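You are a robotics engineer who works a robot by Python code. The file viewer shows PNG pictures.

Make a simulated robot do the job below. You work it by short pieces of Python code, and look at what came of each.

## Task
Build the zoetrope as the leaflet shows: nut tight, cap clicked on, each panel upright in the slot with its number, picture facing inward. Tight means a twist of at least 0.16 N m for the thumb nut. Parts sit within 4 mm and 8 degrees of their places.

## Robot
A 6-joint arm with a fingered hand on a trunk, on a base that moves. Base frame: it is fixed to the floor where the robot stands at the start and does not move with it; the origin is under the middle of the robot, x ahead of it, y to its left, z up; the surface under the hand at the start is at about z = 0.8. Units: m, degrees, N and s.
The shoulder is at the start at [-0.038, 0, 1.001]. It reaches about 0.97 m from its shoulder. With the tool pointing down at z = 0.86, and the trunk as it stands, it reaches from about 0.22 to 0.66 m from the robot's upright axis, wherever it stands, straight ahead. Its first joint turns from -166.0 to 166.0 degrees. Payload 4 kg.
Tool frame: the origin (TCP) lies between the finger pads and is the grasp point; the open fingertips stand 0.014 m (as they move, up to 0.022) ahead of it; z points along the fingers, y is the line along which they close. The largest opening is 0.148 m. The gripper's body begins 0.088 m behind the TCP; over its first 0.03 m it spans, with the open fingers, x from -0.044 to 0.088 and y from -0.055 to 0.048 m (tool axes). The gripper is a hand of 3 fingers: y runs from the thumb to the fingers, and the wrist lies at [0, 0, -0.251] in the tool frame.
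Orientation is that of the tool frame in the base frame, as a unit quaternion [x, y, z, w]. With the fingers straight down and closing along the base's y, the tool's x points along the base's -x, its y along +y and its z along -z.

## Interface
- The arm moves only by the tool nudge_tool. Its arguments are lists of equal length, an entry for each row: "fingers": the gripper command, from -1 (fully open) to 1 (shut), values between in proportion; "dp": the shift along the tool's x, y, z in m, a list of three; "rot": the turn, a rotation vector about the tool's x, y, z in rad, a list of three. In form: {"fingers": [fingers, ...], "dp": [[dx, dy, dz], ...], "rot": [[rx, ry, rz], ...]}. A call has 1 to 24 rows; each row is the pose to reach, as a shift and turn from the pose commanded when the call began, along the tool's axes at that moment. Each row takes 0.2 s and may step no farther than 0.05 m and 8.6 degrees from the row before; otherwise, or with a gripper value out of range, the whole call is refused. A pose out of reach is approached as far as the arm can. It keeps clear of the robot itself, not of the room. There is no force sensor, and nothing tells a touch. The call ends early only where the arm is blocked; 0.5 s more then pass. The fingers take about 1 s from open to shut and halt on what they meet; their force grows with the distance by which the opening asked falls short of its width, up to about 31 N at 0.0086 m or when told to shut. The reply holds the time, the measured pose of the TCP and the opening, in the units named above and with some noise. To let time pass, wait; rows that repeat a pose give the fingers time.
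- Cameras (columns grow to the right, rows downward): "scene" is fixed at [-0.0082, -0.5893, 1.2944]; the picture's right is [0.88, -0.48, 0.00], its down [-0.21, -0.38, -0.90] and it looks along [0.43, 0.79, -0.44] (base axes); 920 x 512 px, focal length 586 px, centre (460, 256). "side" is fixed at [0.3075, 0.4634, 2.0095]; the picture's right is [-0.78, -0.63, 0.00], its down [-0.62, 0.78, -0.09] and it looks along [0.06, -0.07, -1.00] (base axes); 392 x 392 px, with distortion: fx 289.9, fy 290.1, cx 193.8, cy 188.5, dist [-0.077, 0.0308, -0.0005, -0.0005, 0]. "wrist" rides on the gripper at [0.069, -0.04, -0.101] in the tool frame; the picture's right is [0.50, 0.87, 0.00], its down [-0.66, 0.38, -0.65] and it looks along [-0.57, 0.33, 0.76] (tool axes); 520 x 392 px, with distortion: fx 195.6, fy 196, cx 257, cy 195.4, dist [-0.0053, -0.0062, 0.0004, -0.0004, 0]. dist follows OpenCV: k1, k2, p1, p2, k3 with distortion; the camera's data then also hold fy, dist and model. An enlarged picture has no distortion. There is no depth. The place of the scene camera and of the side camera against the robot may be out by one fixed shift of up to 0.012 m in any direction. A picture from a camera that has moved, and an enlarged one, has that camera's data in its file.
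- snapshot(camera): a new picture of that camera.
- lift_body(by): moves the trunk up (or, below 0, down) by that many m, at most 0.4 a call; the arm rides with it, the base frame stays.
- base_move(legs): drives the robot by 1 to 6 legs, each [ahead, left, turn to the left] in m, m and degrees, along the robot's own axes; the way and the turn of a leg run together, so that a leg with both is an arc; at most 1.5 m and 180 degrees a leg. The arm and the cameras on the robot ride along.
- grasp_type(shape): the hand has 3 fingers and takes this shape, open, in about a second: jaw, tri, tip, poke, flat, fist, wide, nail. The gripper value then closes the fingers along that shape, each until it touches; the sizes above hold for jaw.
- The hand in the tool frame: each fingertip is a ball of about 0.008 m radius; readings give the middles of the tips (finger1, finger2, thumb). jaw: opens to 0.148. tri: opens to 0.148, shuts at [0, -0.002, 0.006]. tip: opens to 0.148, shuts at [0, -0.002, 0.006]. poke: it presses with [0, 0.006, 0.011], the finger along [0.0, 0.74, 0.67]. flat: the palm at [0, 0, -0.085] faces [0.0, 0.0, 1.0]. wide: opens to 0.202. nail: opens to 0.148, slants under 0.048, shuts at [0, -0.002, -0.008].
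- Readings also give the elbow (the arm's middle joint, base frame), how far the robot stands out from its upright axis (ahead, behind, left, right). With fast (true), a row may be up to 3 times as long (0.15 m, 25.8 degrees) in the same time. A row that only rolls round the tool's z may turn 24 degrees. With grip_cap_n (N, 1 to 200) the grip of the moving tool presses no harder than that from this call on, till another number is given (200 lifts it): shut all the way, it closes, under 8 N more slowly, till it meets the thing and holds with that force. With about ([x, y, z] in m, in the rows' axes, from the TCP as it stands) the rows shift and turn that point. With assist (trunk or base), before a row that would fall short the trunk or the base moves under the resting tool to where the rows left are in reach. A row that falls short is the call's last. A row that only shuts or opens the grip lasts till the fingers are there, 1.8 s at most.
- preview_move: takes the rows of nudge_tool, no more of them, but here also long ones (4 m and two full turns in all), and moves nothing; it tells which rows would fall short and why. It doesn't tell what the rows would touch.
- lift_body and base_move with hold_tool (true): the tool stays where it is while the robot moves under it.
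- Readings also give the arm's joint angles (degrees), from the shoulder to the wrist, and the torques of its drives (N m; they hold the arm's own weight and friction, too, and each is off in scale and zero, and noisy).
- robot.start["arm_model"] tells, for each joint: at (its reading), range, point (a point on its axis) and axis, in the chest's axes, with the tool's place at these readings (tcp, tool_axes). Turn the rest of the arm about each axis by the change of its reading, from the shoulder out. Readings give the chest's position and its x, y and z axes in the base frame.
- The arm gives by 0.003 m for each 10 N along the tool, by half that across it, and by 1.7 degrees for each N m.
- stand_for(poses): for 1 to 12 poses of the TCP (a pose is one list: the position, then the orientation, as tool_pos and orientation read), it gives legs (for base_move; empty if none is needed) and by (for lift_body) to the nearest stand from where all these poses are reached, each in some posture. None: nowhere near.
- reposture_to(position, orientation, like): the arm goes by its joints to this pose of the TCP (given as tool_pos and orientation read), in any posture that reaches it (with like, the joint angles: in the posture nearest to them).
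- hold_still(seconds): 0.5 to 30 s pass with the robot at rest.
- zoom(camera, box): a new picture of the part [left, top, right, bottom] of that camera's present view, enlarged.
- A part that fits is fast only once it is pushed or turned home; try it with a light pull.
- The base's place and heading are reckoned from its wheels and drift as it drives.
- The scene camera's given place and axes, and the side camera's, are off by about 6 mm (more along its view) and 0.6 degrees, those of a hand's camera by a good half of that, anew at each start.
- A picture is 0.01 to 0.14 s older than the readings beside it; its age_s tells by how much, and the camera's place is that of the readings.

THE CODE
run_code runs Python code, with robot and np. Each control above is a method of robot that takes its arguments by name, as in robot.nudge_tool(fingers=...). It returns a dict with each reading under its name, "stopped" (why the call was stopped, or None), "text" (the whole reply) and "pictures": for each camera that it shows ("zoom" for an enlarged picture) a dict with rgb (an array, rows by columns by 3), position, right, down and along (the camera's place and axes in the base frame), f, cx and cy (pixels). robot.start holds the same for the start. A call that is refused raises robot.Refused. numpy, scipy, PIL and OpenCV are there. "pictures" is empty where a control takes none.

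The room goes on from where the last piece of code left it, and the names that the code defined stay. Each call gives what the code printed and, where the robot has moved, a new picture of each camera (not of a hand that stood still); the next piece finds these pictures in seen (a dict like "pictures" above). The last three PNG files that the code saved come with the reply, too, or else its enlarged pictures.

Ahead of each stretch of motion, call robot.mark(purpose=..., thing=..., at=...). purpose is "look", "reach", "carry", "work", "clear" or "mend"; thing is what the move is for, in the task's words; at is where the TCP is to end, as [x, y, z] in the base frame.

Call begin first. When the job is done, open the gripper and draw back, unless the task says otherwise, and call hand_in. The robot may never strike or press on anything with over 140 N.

Request:
begin()

```text
The code runs in /workdir/runs/start0.
t: 0.0
tool_pos: [0.3315, 0.097, 1.0652]
orientation: [0.001, 1.0, 0.0, 0.0]
width: 0.1479
shape: jaw
fingertips: [[0.0712, 0.0414, 0.0054], [-0.0715, 0.0417, 0.0056], [0.0005, -0.0819, 0.0058]]
joint angles: [-18.2, -10.7, 0.0, 105.8, -3.6, 74.1, -71.2]
joint torques: [-0.33, -9.4, -0.12, -7.34, -0.04, -0.02, -0.03]
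elbow: [0.0061, -0.0111, 1.3739]
trunk travel left (down, up): [-0.15, 0.167]
robot x, y, heading: [0.0012, -0.0024, -0.1]
stands out: [0.414, 0.316, 0.336, 0.26]
chest position: [-0.0679, -0.0, 1.0064]
chest axes: [[0.9806, 0.0, -0.196], [0.0, 1.0, 0.0], [0.196, 0.0, 0.9806]]
at 0 s; pictures: scene, wrist, side
```

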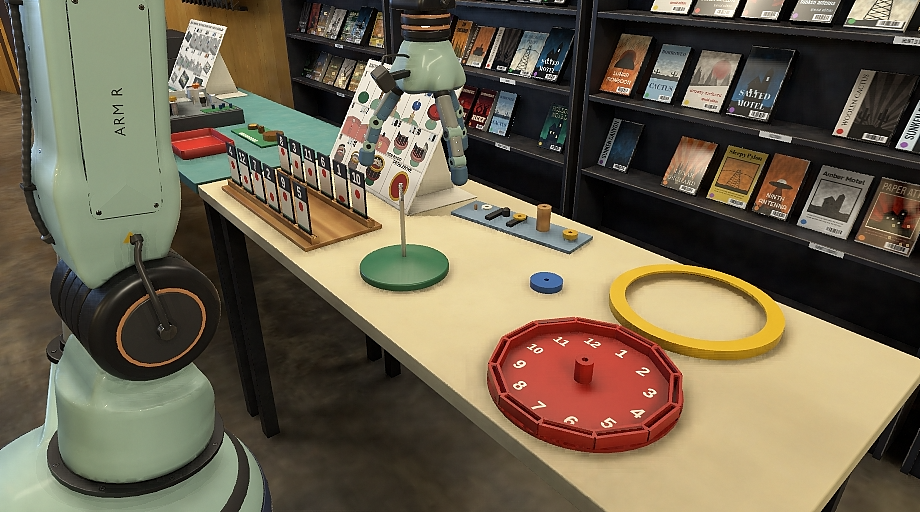

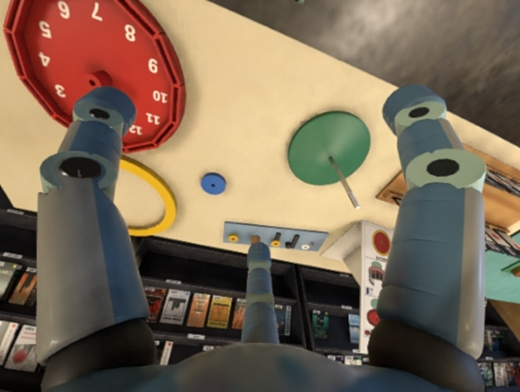

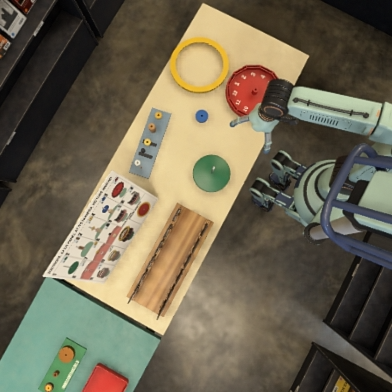

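```python
print(robot.start.keys())
print(robot.start['arm_model'])
for k,v in robot.start['pictures'].items():
    print(k,{a:(b if a!='rgb' else b.shape) for a,b in v.items()})
r=robot.zoom(camera='scene',box=[320,50,480,220])
r2=robot.zoom(camera='side',box=[35,165,165,295])
r3=robot.zoom(camera='scene',box=[440,180,610,300])
```

```text
dict_keys(['stopped', 'text', 't', 'tool_pos', 'orientation', 'width', 'shape', 'fingertips', 'joint angles', 'joint torques', 'elbow', 'trunk travel left (down, up)', 'robot x, y, heading', 'stands out', 'chest position', 'chest axes', 'pictures', 'arm_model'])
{'at': [-18.15, -10.66, 0.0, 105.83, -3.65, 74.11, -71.17], 'range': [[-164.0, 164.0], [-84.0, 118.0], [0.0, 0.0], [2.0, 147.0], [-164.0, 164.0], [-115.0, 115.0], [-172.0, 172.0]], 'point': [[0.03, 0.0, -0.1675], [0.03, 0.0, 0.0], [0.0103, -0.0065, 0.1104], [-0.0003, -0.0099, 0.375], [0.1076, 0.0254, 0.4029], [0.33, 0.0984, 0.3817], [0.3437, 0.0984, 0.3131]], 'axis': [[0.0, 0.0, -1.0], [-0.3116, 0.9502, 0.0], [0.0, 0.0, 0.0], [-0.3116, 0.9502, 0.0], [0.9464, 0.3103, -0.0901], [-0.3164, 0.9465, -0.0634], [0.196, -0.0001, -0.9806]], 'slides': [False, False, False, False, False, False, False], 'tcp': [0.3792, 0.0983, 0.1359], 'tool_axes': [[-0.9806, 0.0, -0.196], [0.0, 1.0, -0.0001], [0.196, -0.0001, -0.9806]]}
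scene {'position': array([-0.0082, -0.5893,  1.2944]), 'right': array([ 0.8756, -0.483 ,  0.    ]), 'down': array([-0.2121, -0.3845, -0.8984]), 'along': array([ 0.434 ,  0.7867, -0.4391]), 'f': 586.5, 'cx': 460.0, 'cy': 256.0, 'age_s': 0.099, 'rgb': (512, 920, 3)}
wrist {'position': array([0.262 , 0.0582, 1.1678]), 'right': array([-0.5014,  0.8652, -0.0017]), 'down': array([0.6542, 0.3804, 0.6537]), 'along': array([ 0.5662,  0.3266, -0.7568]), 'f': 195.6, 'cx': 257.0, 'cy': 195.4, 'fy': 196.0, 'dist': array([-0.0053, -0.0062,  0.0004, -0.0004,  0.    ]), 'model': 'radial', 'age_s': 0.103, 'rgb': (392, 520, 3)}
side {'position': array([0.3075, 0.4634, 2.0095]), 'right': array([-0.7801, -0.6257,  0.    ]), 'down': array([-0.6229,  0.7767, -0.0934]), 'along': array([ 0.0584, -0.0729, -0.9956]), 'f': 289.9, 'cx': 193.8, 'cy': 188.5, 'fy': 290.1, 'dist': array([-0.077 ,  0.0308, -0.0005, -0.0005,  0.    ]), 'model': 'radial', 'age_s': 0.126, 'rgb': (392, 392, 3)}
at 0 s; pictures: 002_zoom.png, 003_zoom.png, 004_zoom.png
```

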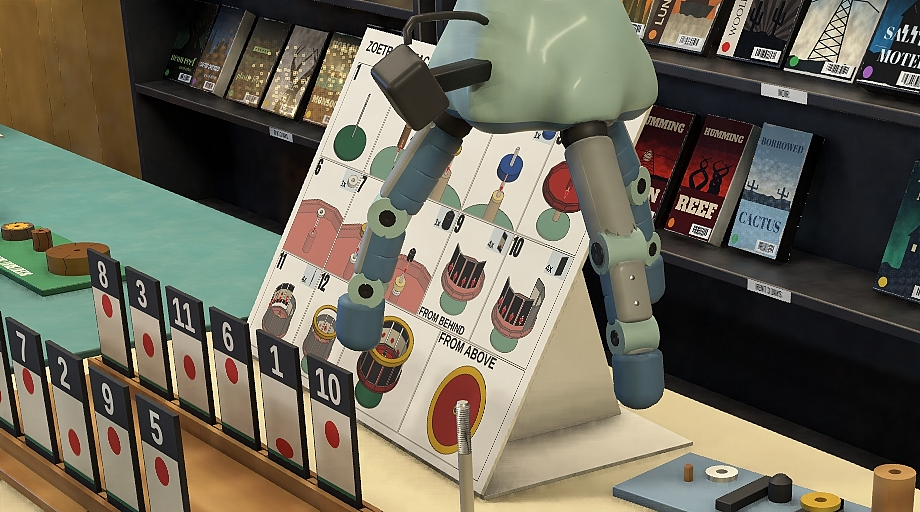

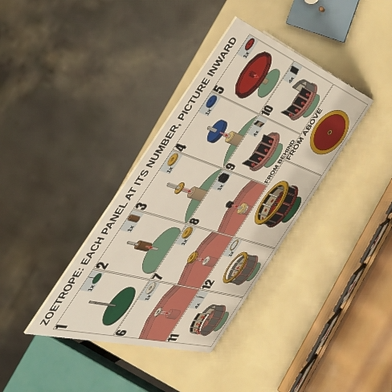

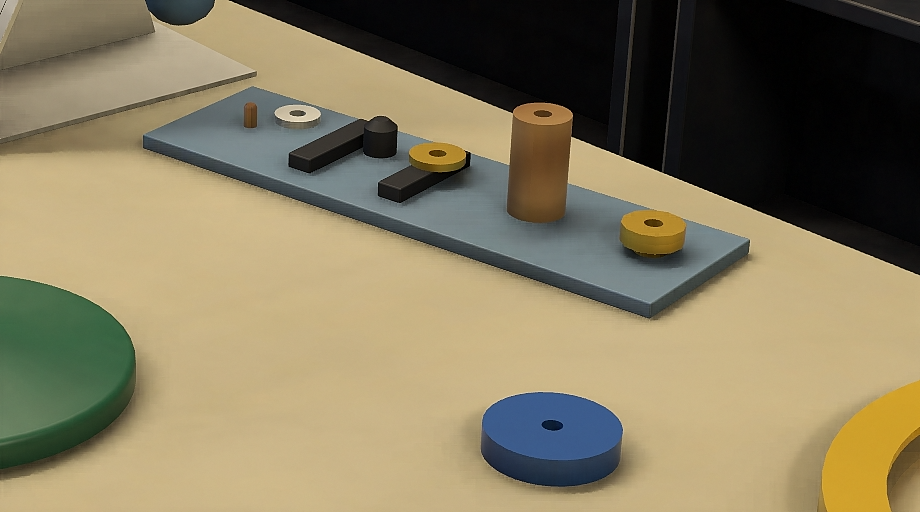

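```python
from PIL import Image
import cv2
def save(img,name,scale=1):
    im=Image.fromarray(np.asarray(img).astype(np.uint8))
    if scale!=1: im=im.resize((int(im.width*scale),int(im.height*scale)),Image.LANCZOS)
    im.save(name)
def Z(cam,box):
    return robot.zoom(camera=cam,box=list(box))['pictures']['zoom']
ims=[]
for i,b in enumerate([[92,168,157,233],[66,205,131,270],[42,225,107,290]]):
    z=Z('side',b)
    print({a:(b if a!='rgb' else b.shape) for a,b in z.items()})
    im=Image.fromarray(z['rgb']).resize((1000,1000),Image.LANCZOS).rotate(-57,resample=Image.BICUBIC,expand=False)
    im.save(f'l{i}.png')
```

```text
{'position': array([0.3075, 0.4634, 2.0095]), 'right': array([-0.7801, -0.6257,  0.    ]), 'down': array([-0.6229,  0.7767, -0.0934]), 'along': array([ 0.0584, -0.0729, -0.9956]), 'f': 1722.4, 'cx': 610.9, 'cy': 123.8, 'age_s': 0.126, 'rgb': (392, 392, 3)}
{'position': array([0.3075, 0.4634, 2.0095]), 'right': array([-0.7801, -0.6257,  0.    ]), 'down': array([-0.6229,  0.7767, -0.0934]), 'along': array([ 0.0584, -0.0729, -0.9956]), 'f': 1688.7, 'cx': 758.8, 'cy': -94.2, 'age_s': 0.126, 'rgb': (392, 392, 3)}
{'position': array([0.3075, 0.4634, 2.0095]), 'right': array([-0.7801, -0.6257,  0.    ]), 'down': array([-0.6229,  0.7767, -0.0934]), 'along': array([ 0.0584, -0.0729, -0.9956]), 'f': 1660.4, 'cx': 892.7, 'cy': -207.9, 'age_s': 0.126, 'rgb': (392, 392, 3)}
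at 0 s; pictures: l0.png, l1.png, l2.png
```

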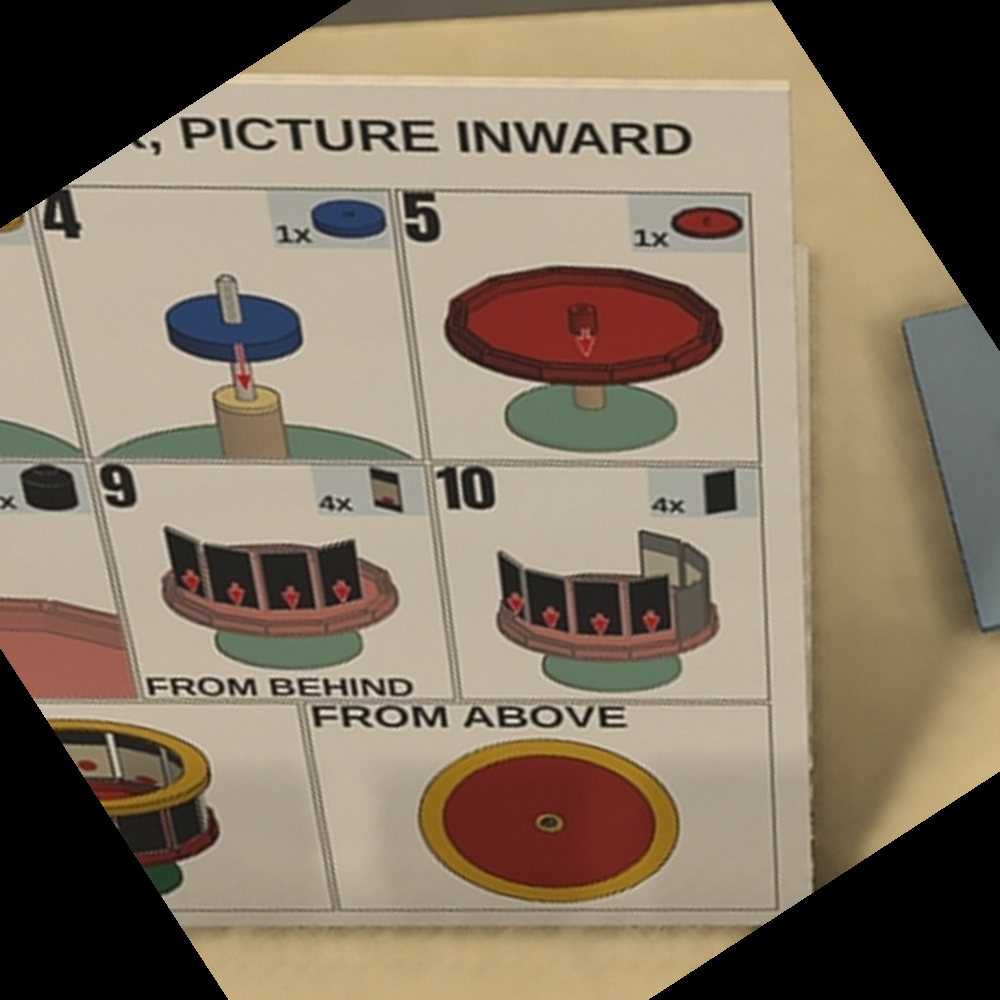

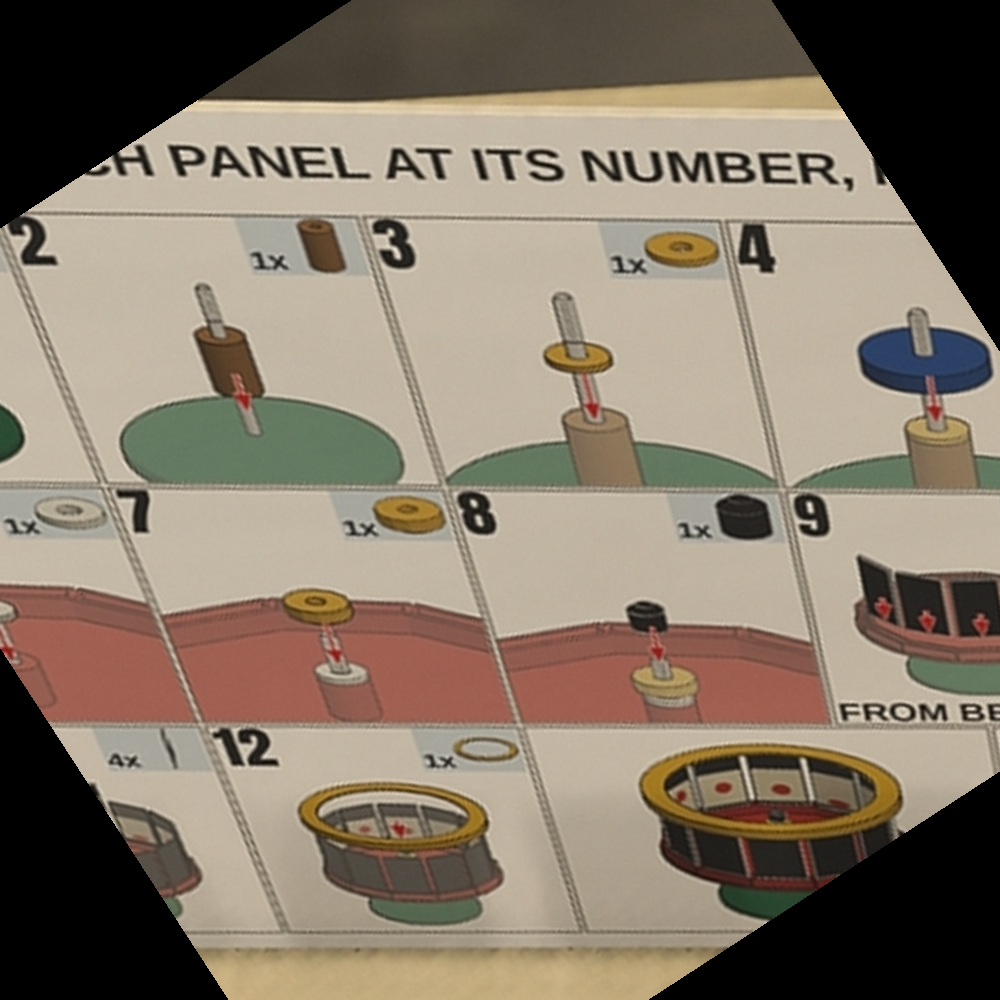

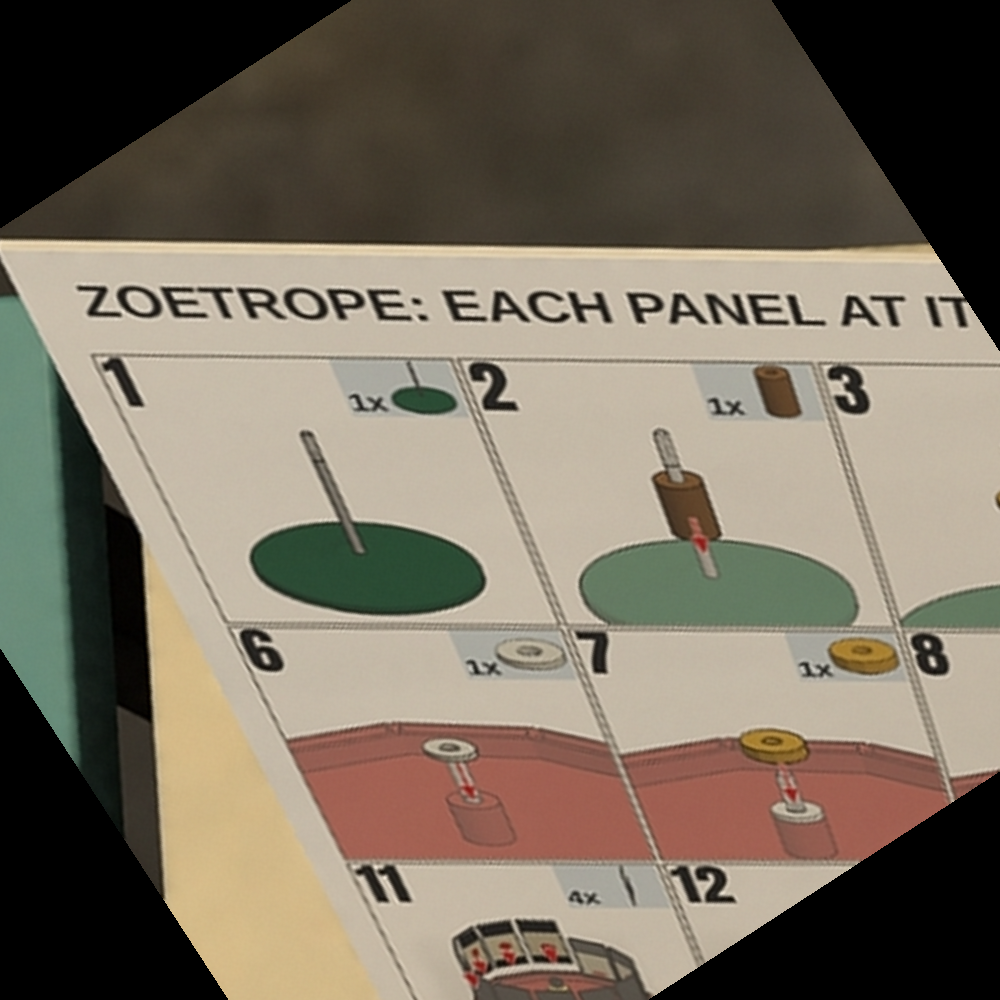

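```python
z1=Z('scene',[445,192,598,262]); save(z1['rgb'],'a.png',1.5)
z2=Z('scene',[215,125,390,255]); save(z2['rgb'],'b.png',1.5)
z3=Z('scene',[475,305,695,460]); save(z3['rgb'],'c.png',1.5)
for z in (z1,z2,z3): print({a:(b if a!='rgb' else b.shape) for a,b in z.items()})
```

```text
{'position': array([-0.0082, -0.5893,  1.2944]), 'right': array([ 0.8756, -0.483 ,  0.    ]), 'down': array([-0.2121, -0.3845, -0.8984]), 'along': array([ 0.434 ,  0.7867, -0.4391]), 'f': 3526.5, 'cx': 90.2, 'cy': 430.4, 'age_s': 0.099, 'rgb': (512, 920, 3)}
{'position': array([-0.0082, -0.5893,  1.2944]), 'right': array([ 0.8756, -0.483 ,  0.    ]), 'down': array([-0.2121, -0.3845, -0.8984]), 'along': array([ 0.434 ,  0.7867, -0.4391]), 'f': 2309.8, 'cx': 1080.3, 'cy': 515.9, 'age_s': 0.099, 'rgb': (512, 920, 3)}
{'position': array([-0.0082, -0.5893,  1.2944]), 'right': array([ 0.8756, -0.483 ,  0.    ]), 'down': array([-0.2121, -0.3845, -0.8984]), 'along': array([ 0.434 ,  0.7867, -0.4391]), 'f': 1937.3, 'cx': 47.1, 'cy': -161.9, 'age_s': 0.099, 'rgb': (512, 920, 3)}
at 0 s; pictures: a.png, b.png, c.png
```

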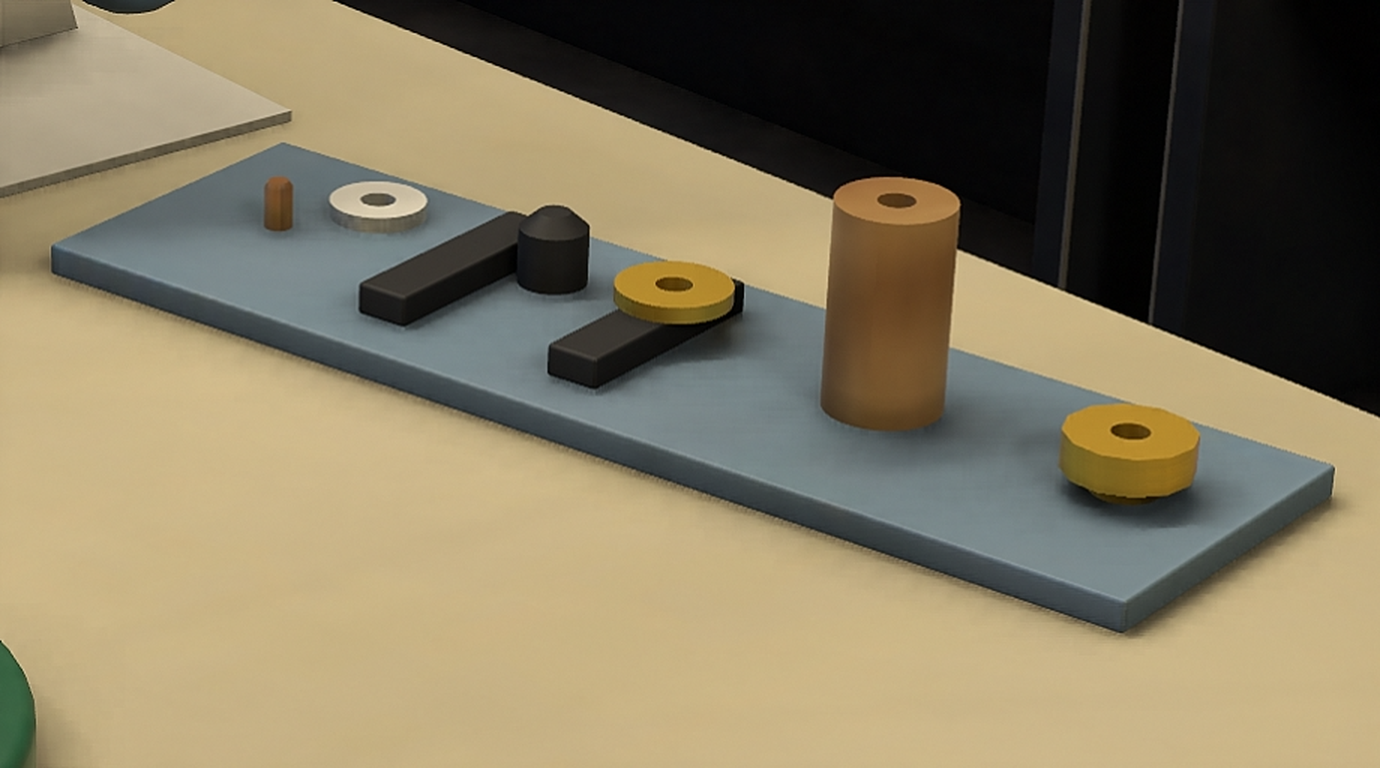

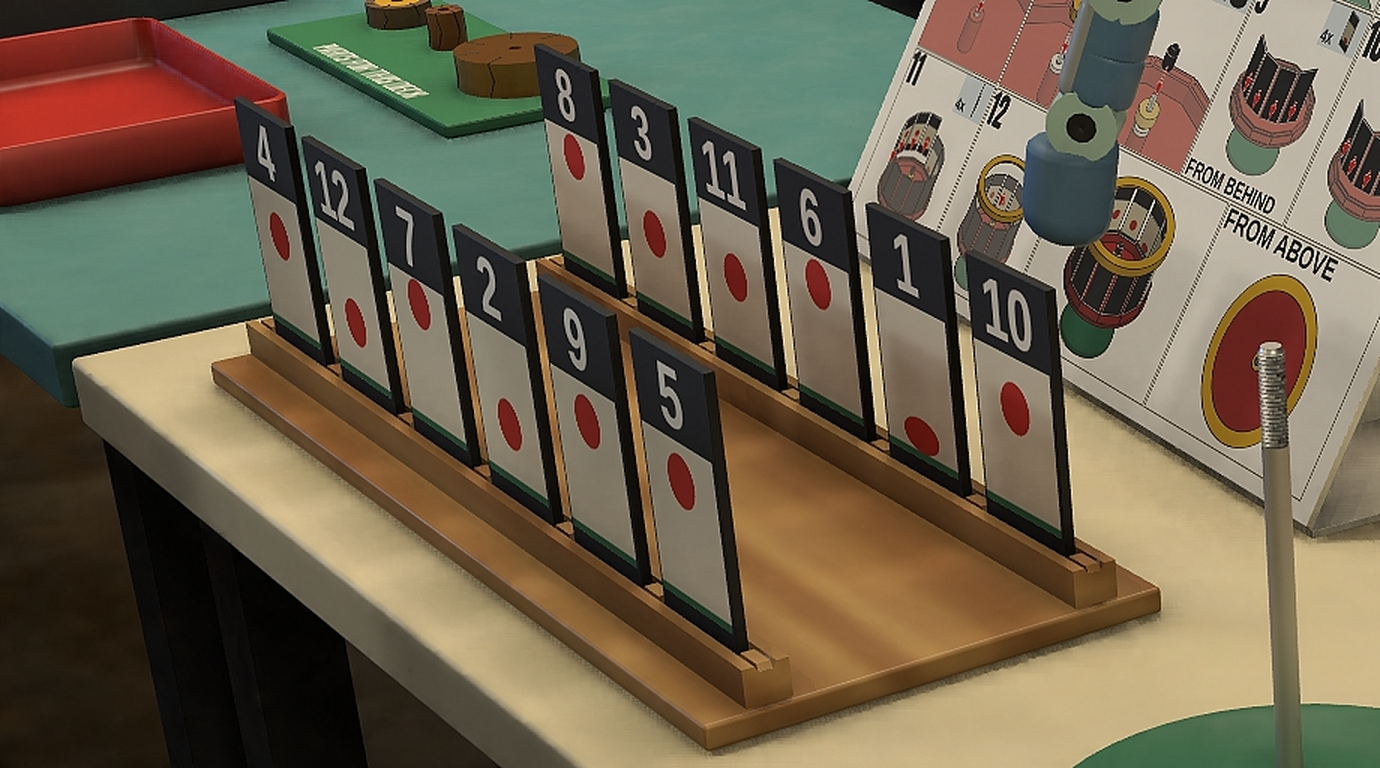

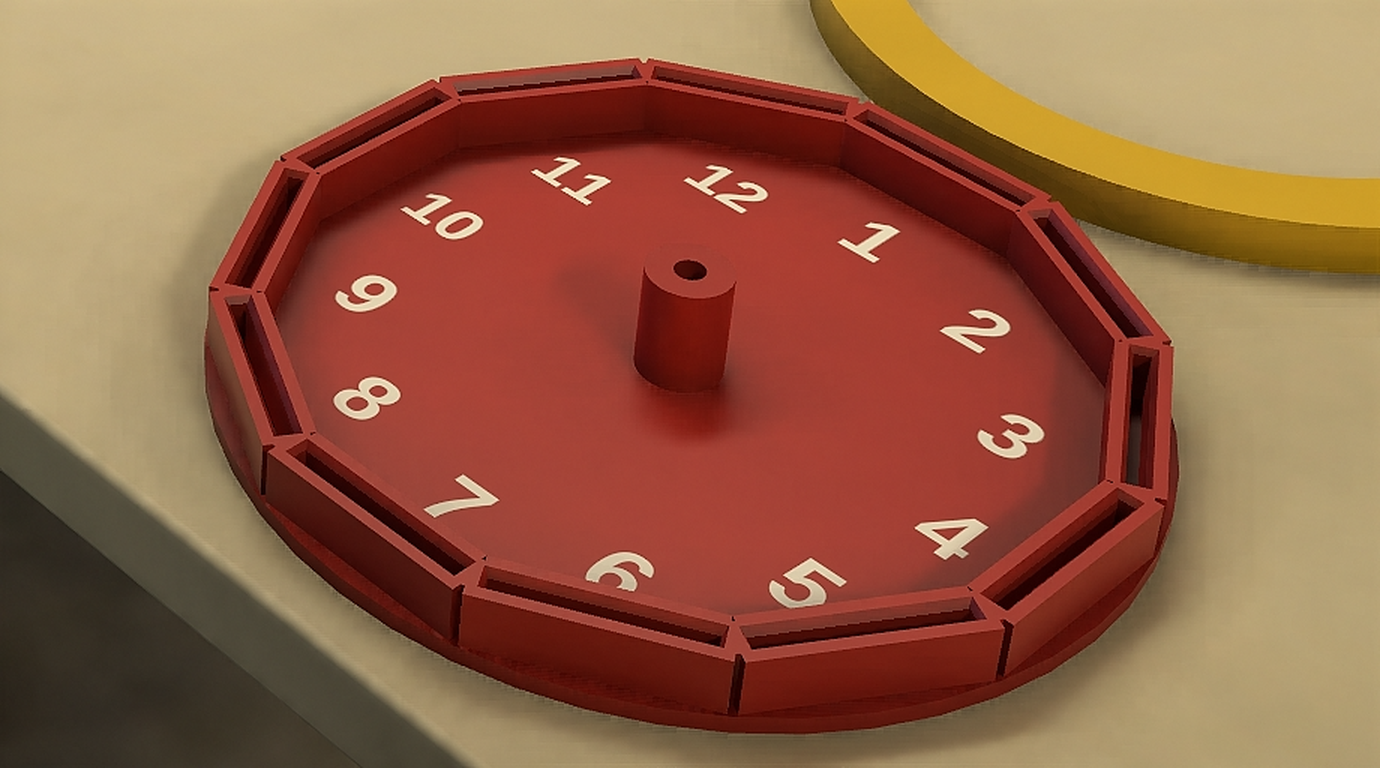

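```python
s1=Z('side',[115,105,190,180]); save(s1['rgb'],'a.png',2.6)
s2=Z('side',[178,138,243,203]); save(s2['rgb'],'b.png',2.6)
s3=Z('side',[115,200,235,320]); save(s3['rgb'],'c.png',2.6)
for z in (s1,s2,s3): print({a:(b if a!='rgb' else b.shape) for a,b in z.items()})
```

```text
{'position': array([0.3075, 0.4634, 2.0095]), 'right': array([-0.7801, -0.6257,  0.    ]), 'down': array([-0.6229,  0.7767, -0.0934]), 'along': array([ 0.0584, -0.0729, -0.9956]), 'f': 1498.6, 'cx': 411.4, 'cy': 436.0, 'age_s': 0.126, 'rgb': (392, 392, 3)}
{'position': array([0.3075, 0.4634, 2.0095]), 'right': array([-0.7801, -0.6257,  0.    ]), 'down': array([-0.6229,  0.7767, -0.0934]), 'along': array([ 0.0584, -0.0729, -0.9956]), 'f': 1740.9, 'cx': 95.0, 'cy': 304.5, 'age_s': 0.126, 'rgb': (392, 392, 3)}
{'position': array([0.3075, 0.4634, 2.0095]), 'right': array([-0.7801, -0.6257,  0.    ]), 'down': array([-0.6229,  0.7767, -0.0934]), 'along': array([ 0.0584, -0.0729, -0.9956]), 'f': 926.7, 'cx': 257.2, 'cy': -37.0, 'age_s': 0.126, 'rgb': (392, 392, 3)}
at 0 s; pictures: a.png, b.png, c.png
```

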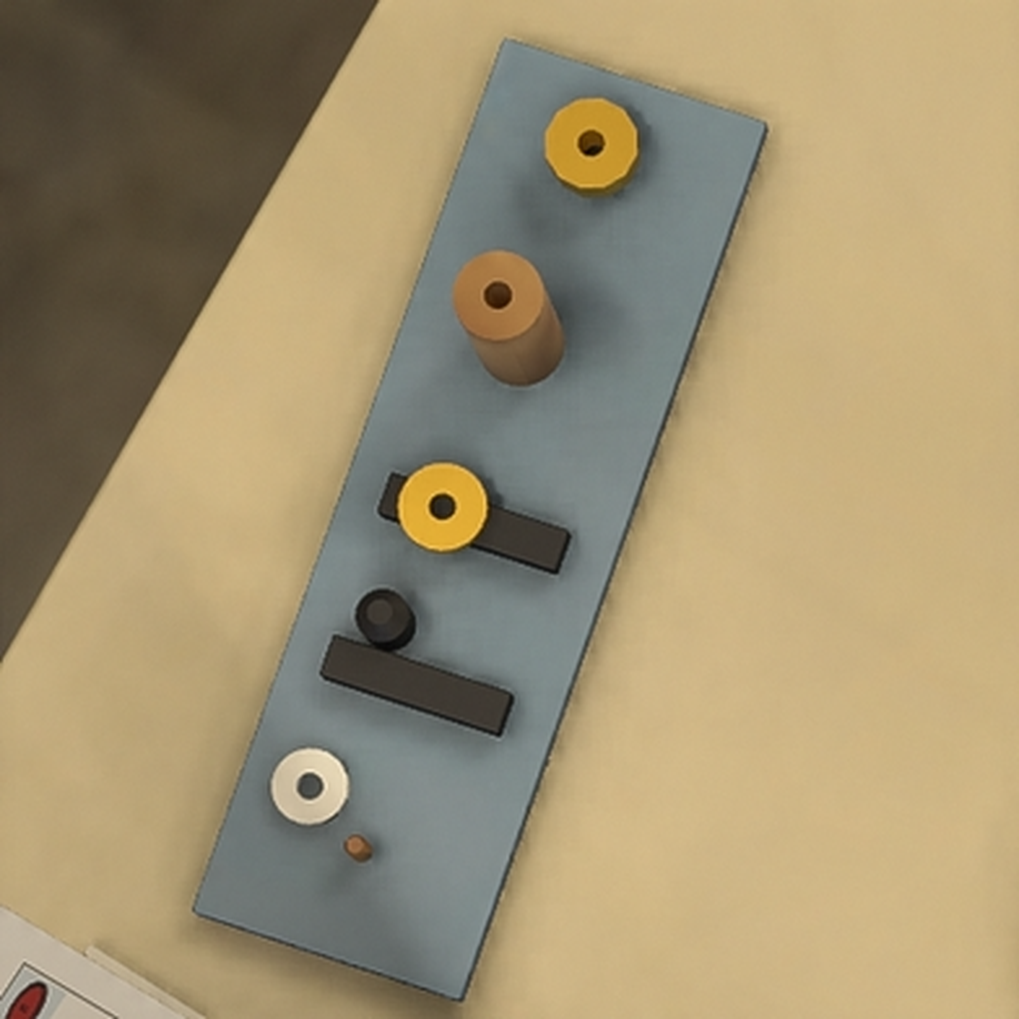

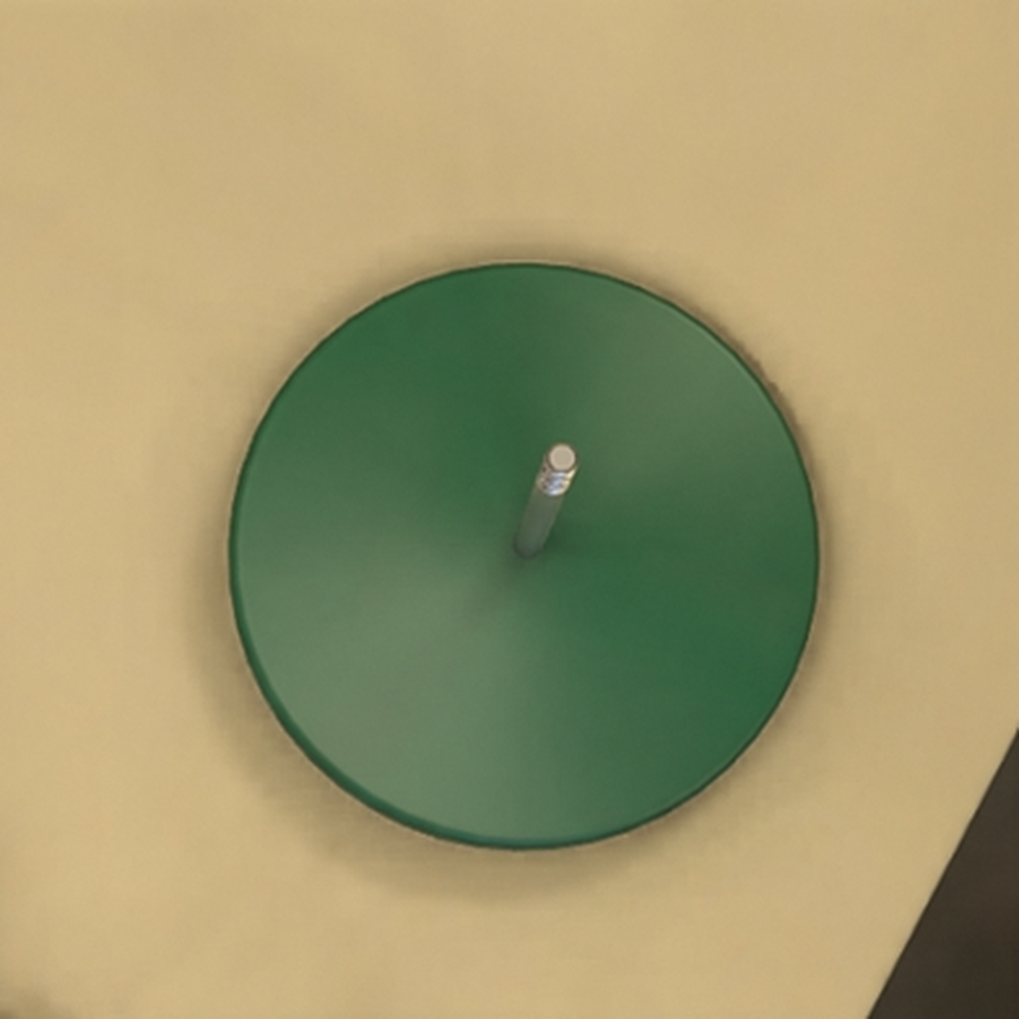

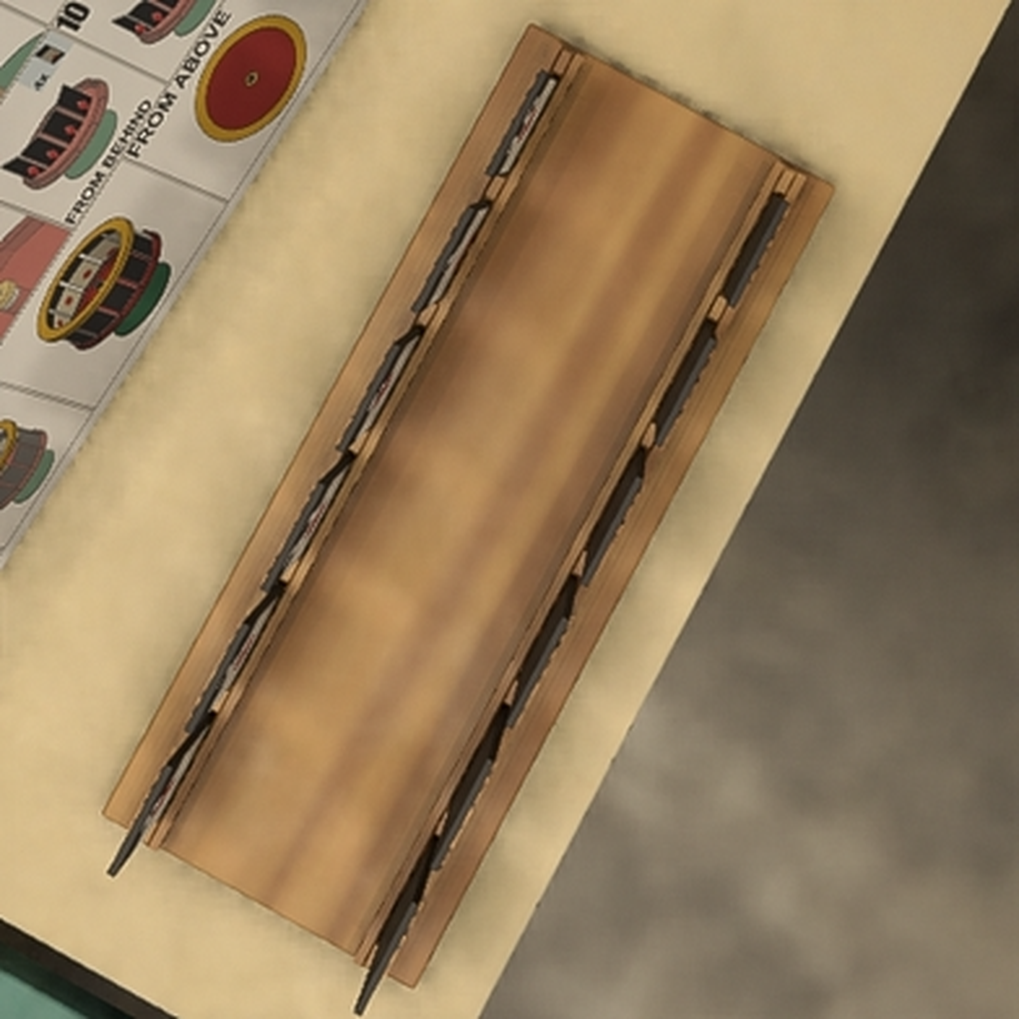

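```python
from scipy.spatial.transform import Rotation as Rot
from scipy.optimize import least_squares
np.set_printoptions(precision=4,suppress=True,linewidth=150)
def camR(c): return np.array([c['right'],c['down'],c['along']],float)
def ray(c,u,v):
    fx=c['f']; fy=c.get('fy',fx)
    if 'dist' in c and c['dist'] is not None:
        K=np.array([[fx,0,c['cx']],[0,fy,c['cy']],[0,0,1]])
        x,y=cv2.undistortPoints(np.array([[[u,v]]],float),K,np.array(c['dist'],float))[0,0]
    else: x,y=(u-c['cx'])/fx,(v-c['cy'])/fy
    d=camR(c).T@np.array([x,y,1.]); return np.array(c['position'],float),d/np.linalg.norm(d)
def proj(c,P):
    P=np.atleast_2d(P); q=(P-c['position'])@camR(c).T
    x,y=q[:,0]/q[:,2],q[:,1]/q[:,2]
    if 'dist' in c and c['dist'] is not None:
        k1,k2,p1,p2,k3=c['dist']; r2=x*x+y*y; s=1+k1*r2+k2*r2**2+k3*r2**3
        x,y=x*s+2*p1*x*y+p2*(r2+2*x*x),y*s+p1*(r2+2*y*y)+2*p2*x*y
    return np.c_[c['f']*x+c['cx'],c.get('fy',c['f'])*y+c['cy']].squeeze()
def onz(c,u,v,z):
    o,d=ray(c,u,v); return o+d*(z-o[2])/d[2]
def tri(rays):
    A=np.zeros((3,3));b=np.zeros(3)
    for o,d in rays:
        M=np.eye(3)-np.outer(d,d);A+=M;b+=M@o
    p=np.linalg.solve(A,b)
    return p,[round(float(np.linalg.norm(np.cross(p-o,d)))*1000,1) for o,d in rays]
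pts={'nut':((1130,431),(591,143)),'spacer':((896,200),(498,294)),'bw':((673,284),(442,506)),'cap':((553,210),(380,611)),'ww':((378,199),(309,786)),'pin':((278,179),(355,846)),
'tc1':((1334,466),(506,39)),'tc2':((1127,602),(767,124)),'tc3':((52,246),(463,999)),'tc4':((284,143),(193,910))}
for k,(a,b) in pts.items():
    print(k,tri([ray(z1,a[0]/1.5,a[1]/1.5),ray(s1,b[0]/2.6,b[1]/2.6)]))
print('spindle top',tri([ray(z2,1270/1.5,346/1.5),ray(s2,561/2.6,457/2.6)]))
print('rack c',tri([ray(z2,708/1.5,729/1.5),ray(s3,834/2.6,186/2.6)]))
print('rack c',tri([ray(z2,1160/1.5,591/1.5),ray(s3,531/2.6,25/2.6)]))
print('rack c',tri([ray(z2,213/1.5,364/1.5),ray(s3,416/2.6,988/2.6)]))
s4=Z('side',[160,30,290,160]); save(s4['rgb'],'a.png',2.6)
z4=Z('scene',[345,170,465,300]); save(z4['rgb'],'b.png',1.5)
z5=Z('scene',[600,255,795,365]); save(z5['rgb'],'c.png',1.5)
```

```text
nut (array([0.6877, 0.2281, 0.8317]), [1.5, 1.5])
spacer (array([0.6677, 0.2892, 0.8684]), [1.0, 1.0])
bw (array([0.6496, 0.3464, 0.8317]), [0.5, 0.5])
cap (array([0.6412, 0.3843, 0.8388]), [0.2, 0.2])
ww (array([0.6268, 0.4393, 0.8256]), [0.0, 0.0])
pin (array([0.6018, 0.445 , 0.8335]), [0.0, 0.0])
tc1 (array([0.7351, 0.2156, 0.8178]), [2.1, 2.1])
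tc2 (array([0.6538, 0.1852, 0.8162]), [2.0, 2.0])
tc3 (array([0.5484, 0.4607, 0.821 ]), [0.3, 0.3])
tc4 (array([0.6308, 0.4913, 0.8223]), [0.0, 0.0])
spindle top (array([0.3594, 0.2813, 0.9708]), [1.1, 1.1])
rack c (array([0.2243, 0.4346, 0.8176]), [2.7, 2.7])
rack c (array([0.3915, 0.4661, 0.8198]), [1.3, 1.3])
rack c (array([0.1423, 0.855 , 0.8257]), [5.4, 5.4])
at 0 s; pictures: a.png, b.png, c.png
```

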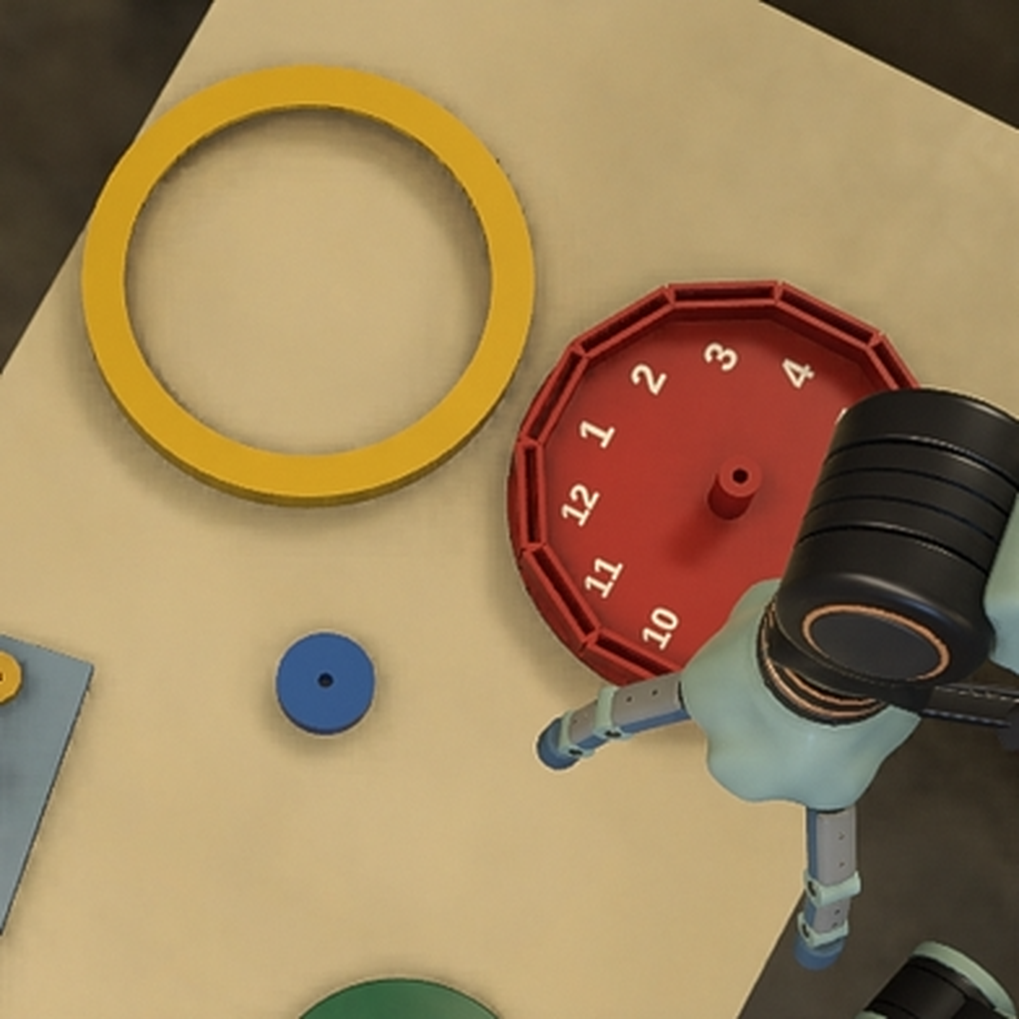

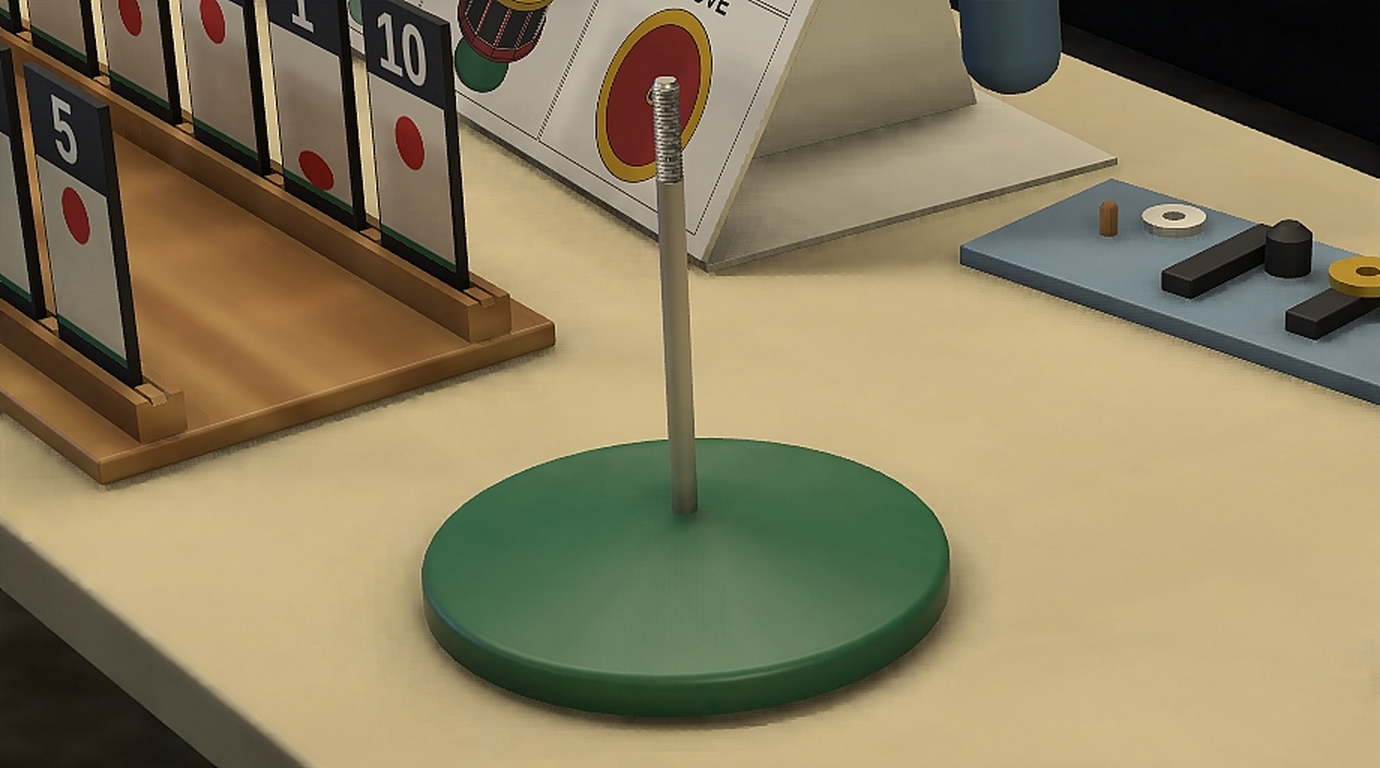

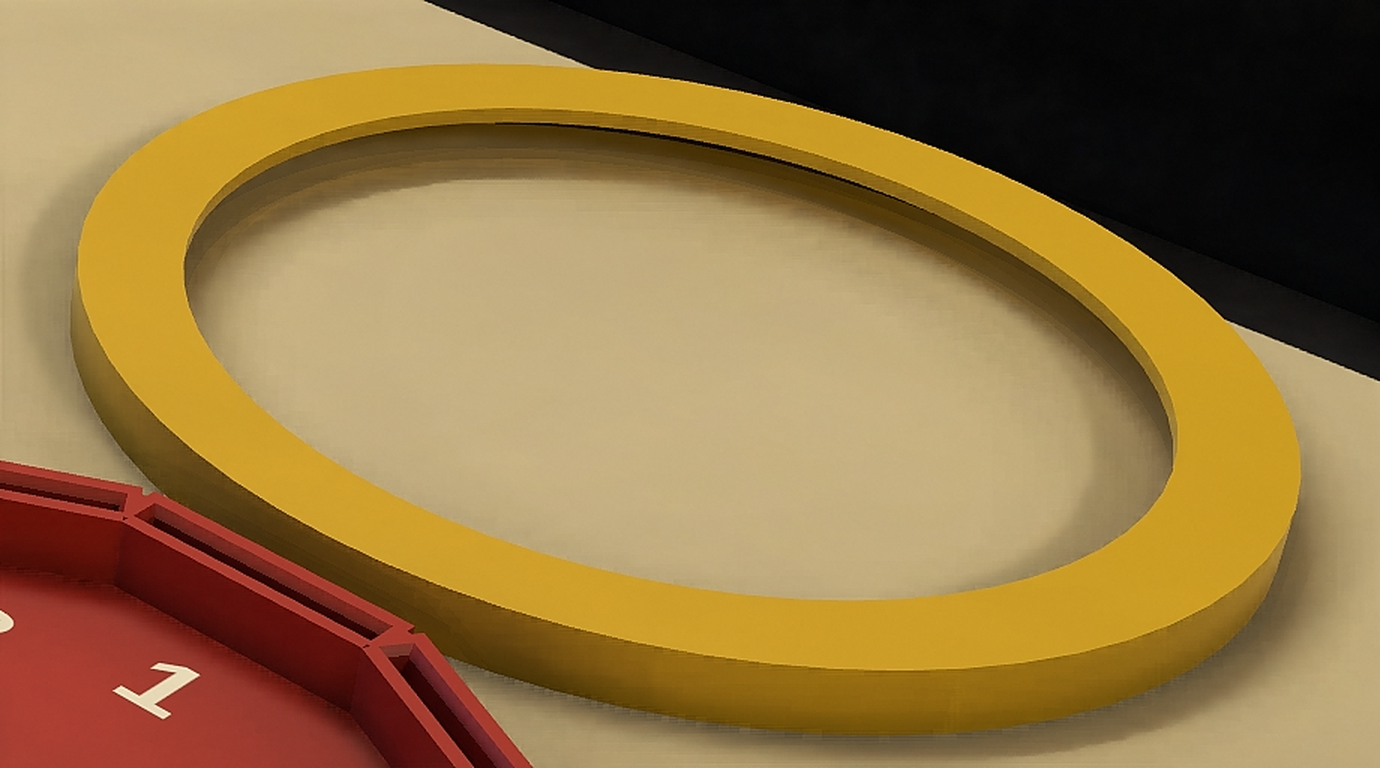

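```python
P0=robot.start['pictures']; sc=P0['scene']; sd=P0['side']; wr=P0['wrist']
print('hub',tri([ray(z3,689/1.5,269/1.5),ray(s4,740/2.6,476/2.6)]))
for p in [(307,55),(163,333),(203,3),(42,277)]: print('table',onz(sd,*p,0.81))
print('blue',onz(s4,325/2.6,680/2.6,0.823), 'ring',onz(s4,308/2.6,280/2.6,0.826), onz(s4,534/2.6,280/2.6,0.826),onz(s4,492/2.6,280/2.6,0.826))
for p in [(253,187),(268,212),(275,155),(295,185)]: print('wheel',onz(sd,*p,0.1))
for p in [(222,350),]: pass
# panel tops
for p in [(548,73),(490,172),(110,875),(787,195),(733,305),(358,1013)]: print('ptop',onz(s3,p[0]/2.6,p[1]/2.6,0.92))
def qdown(yaw):  # yaw: turn about base z from the start orientation
    return (Rot.from_euler('z',yaw,degrees=True)*Rot.from_quat([0,1,0,0])).as_quat()
poses=[[0.688,0.228,0.83],[0.65,0.346,0.83],[0.627,0.44,0.82],[0.668,0.289,0.92],[0.36,0.28,1.03],[0.36,-0.08,0.84],[0.52,0.0,0.82],[0.30,0.85,0.9],[0.30,0.85,1.03],[0.17,0.82,0.9],[0.25,0.28,0.98],[0.25,0.28,1.06],[0.23,0.48,1.0]]
print(robot.stand_for(poses=[list(p)+list(qdown(0)) for p in poses[:12]]))
zz=Z('side',[230,100,392,262]); save(zz['rgb'],'a.png',2.4)
```

```text
hub (array([ 0.4365, -0.117 ,  0.8368]), [1.7, 1.7])
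table [ 0.3575 -0.4064  0.81  ]
table [0.1079 0.911  0.81  ]
table [ 0.875  -0.3117  0.81  ]
table [0.6377 1.0558 0.81  ]
blue [0.5445 0.1143 0.823 ] ring [ 0.6959 -0.0599  0.826 ] [ 0.5966 -0.1396  0.826 ] [ 0.615  -0.1248  0.826 ]
wheel [0.119  0.0698 0.1   ]
wheel [-0.0603  0.1385  0.1   ]
wheel [ 0.1344 -0.1954  0.1   ]
wheel [-0.0938 -0.1181  0.1   ]
ptop [0.3659 0.4775 0.92  ]
ptop [0.3583 0.5283 0.92  ]
ptop [0.2951 0.8696 0.92  ]
ptop [0.2478 0.4529 0.92  ]
ptop [0.2362 0.5062 0.92  ]
ptop [0.1735 0.8467 0.92  ]
{'stopped': None, 'text': 'legs: [[0.075, 0.375, 0.0], [0.0, 0.0, 15.0]]\nby: 0.0', 'legs': [[0.075, 0.375, 0.0], [0.0, 0.0, 15.0]], 'by': 0.0, 'pictures': {}}
at 0 s; pictures: scene, wrist, side, a.png
```

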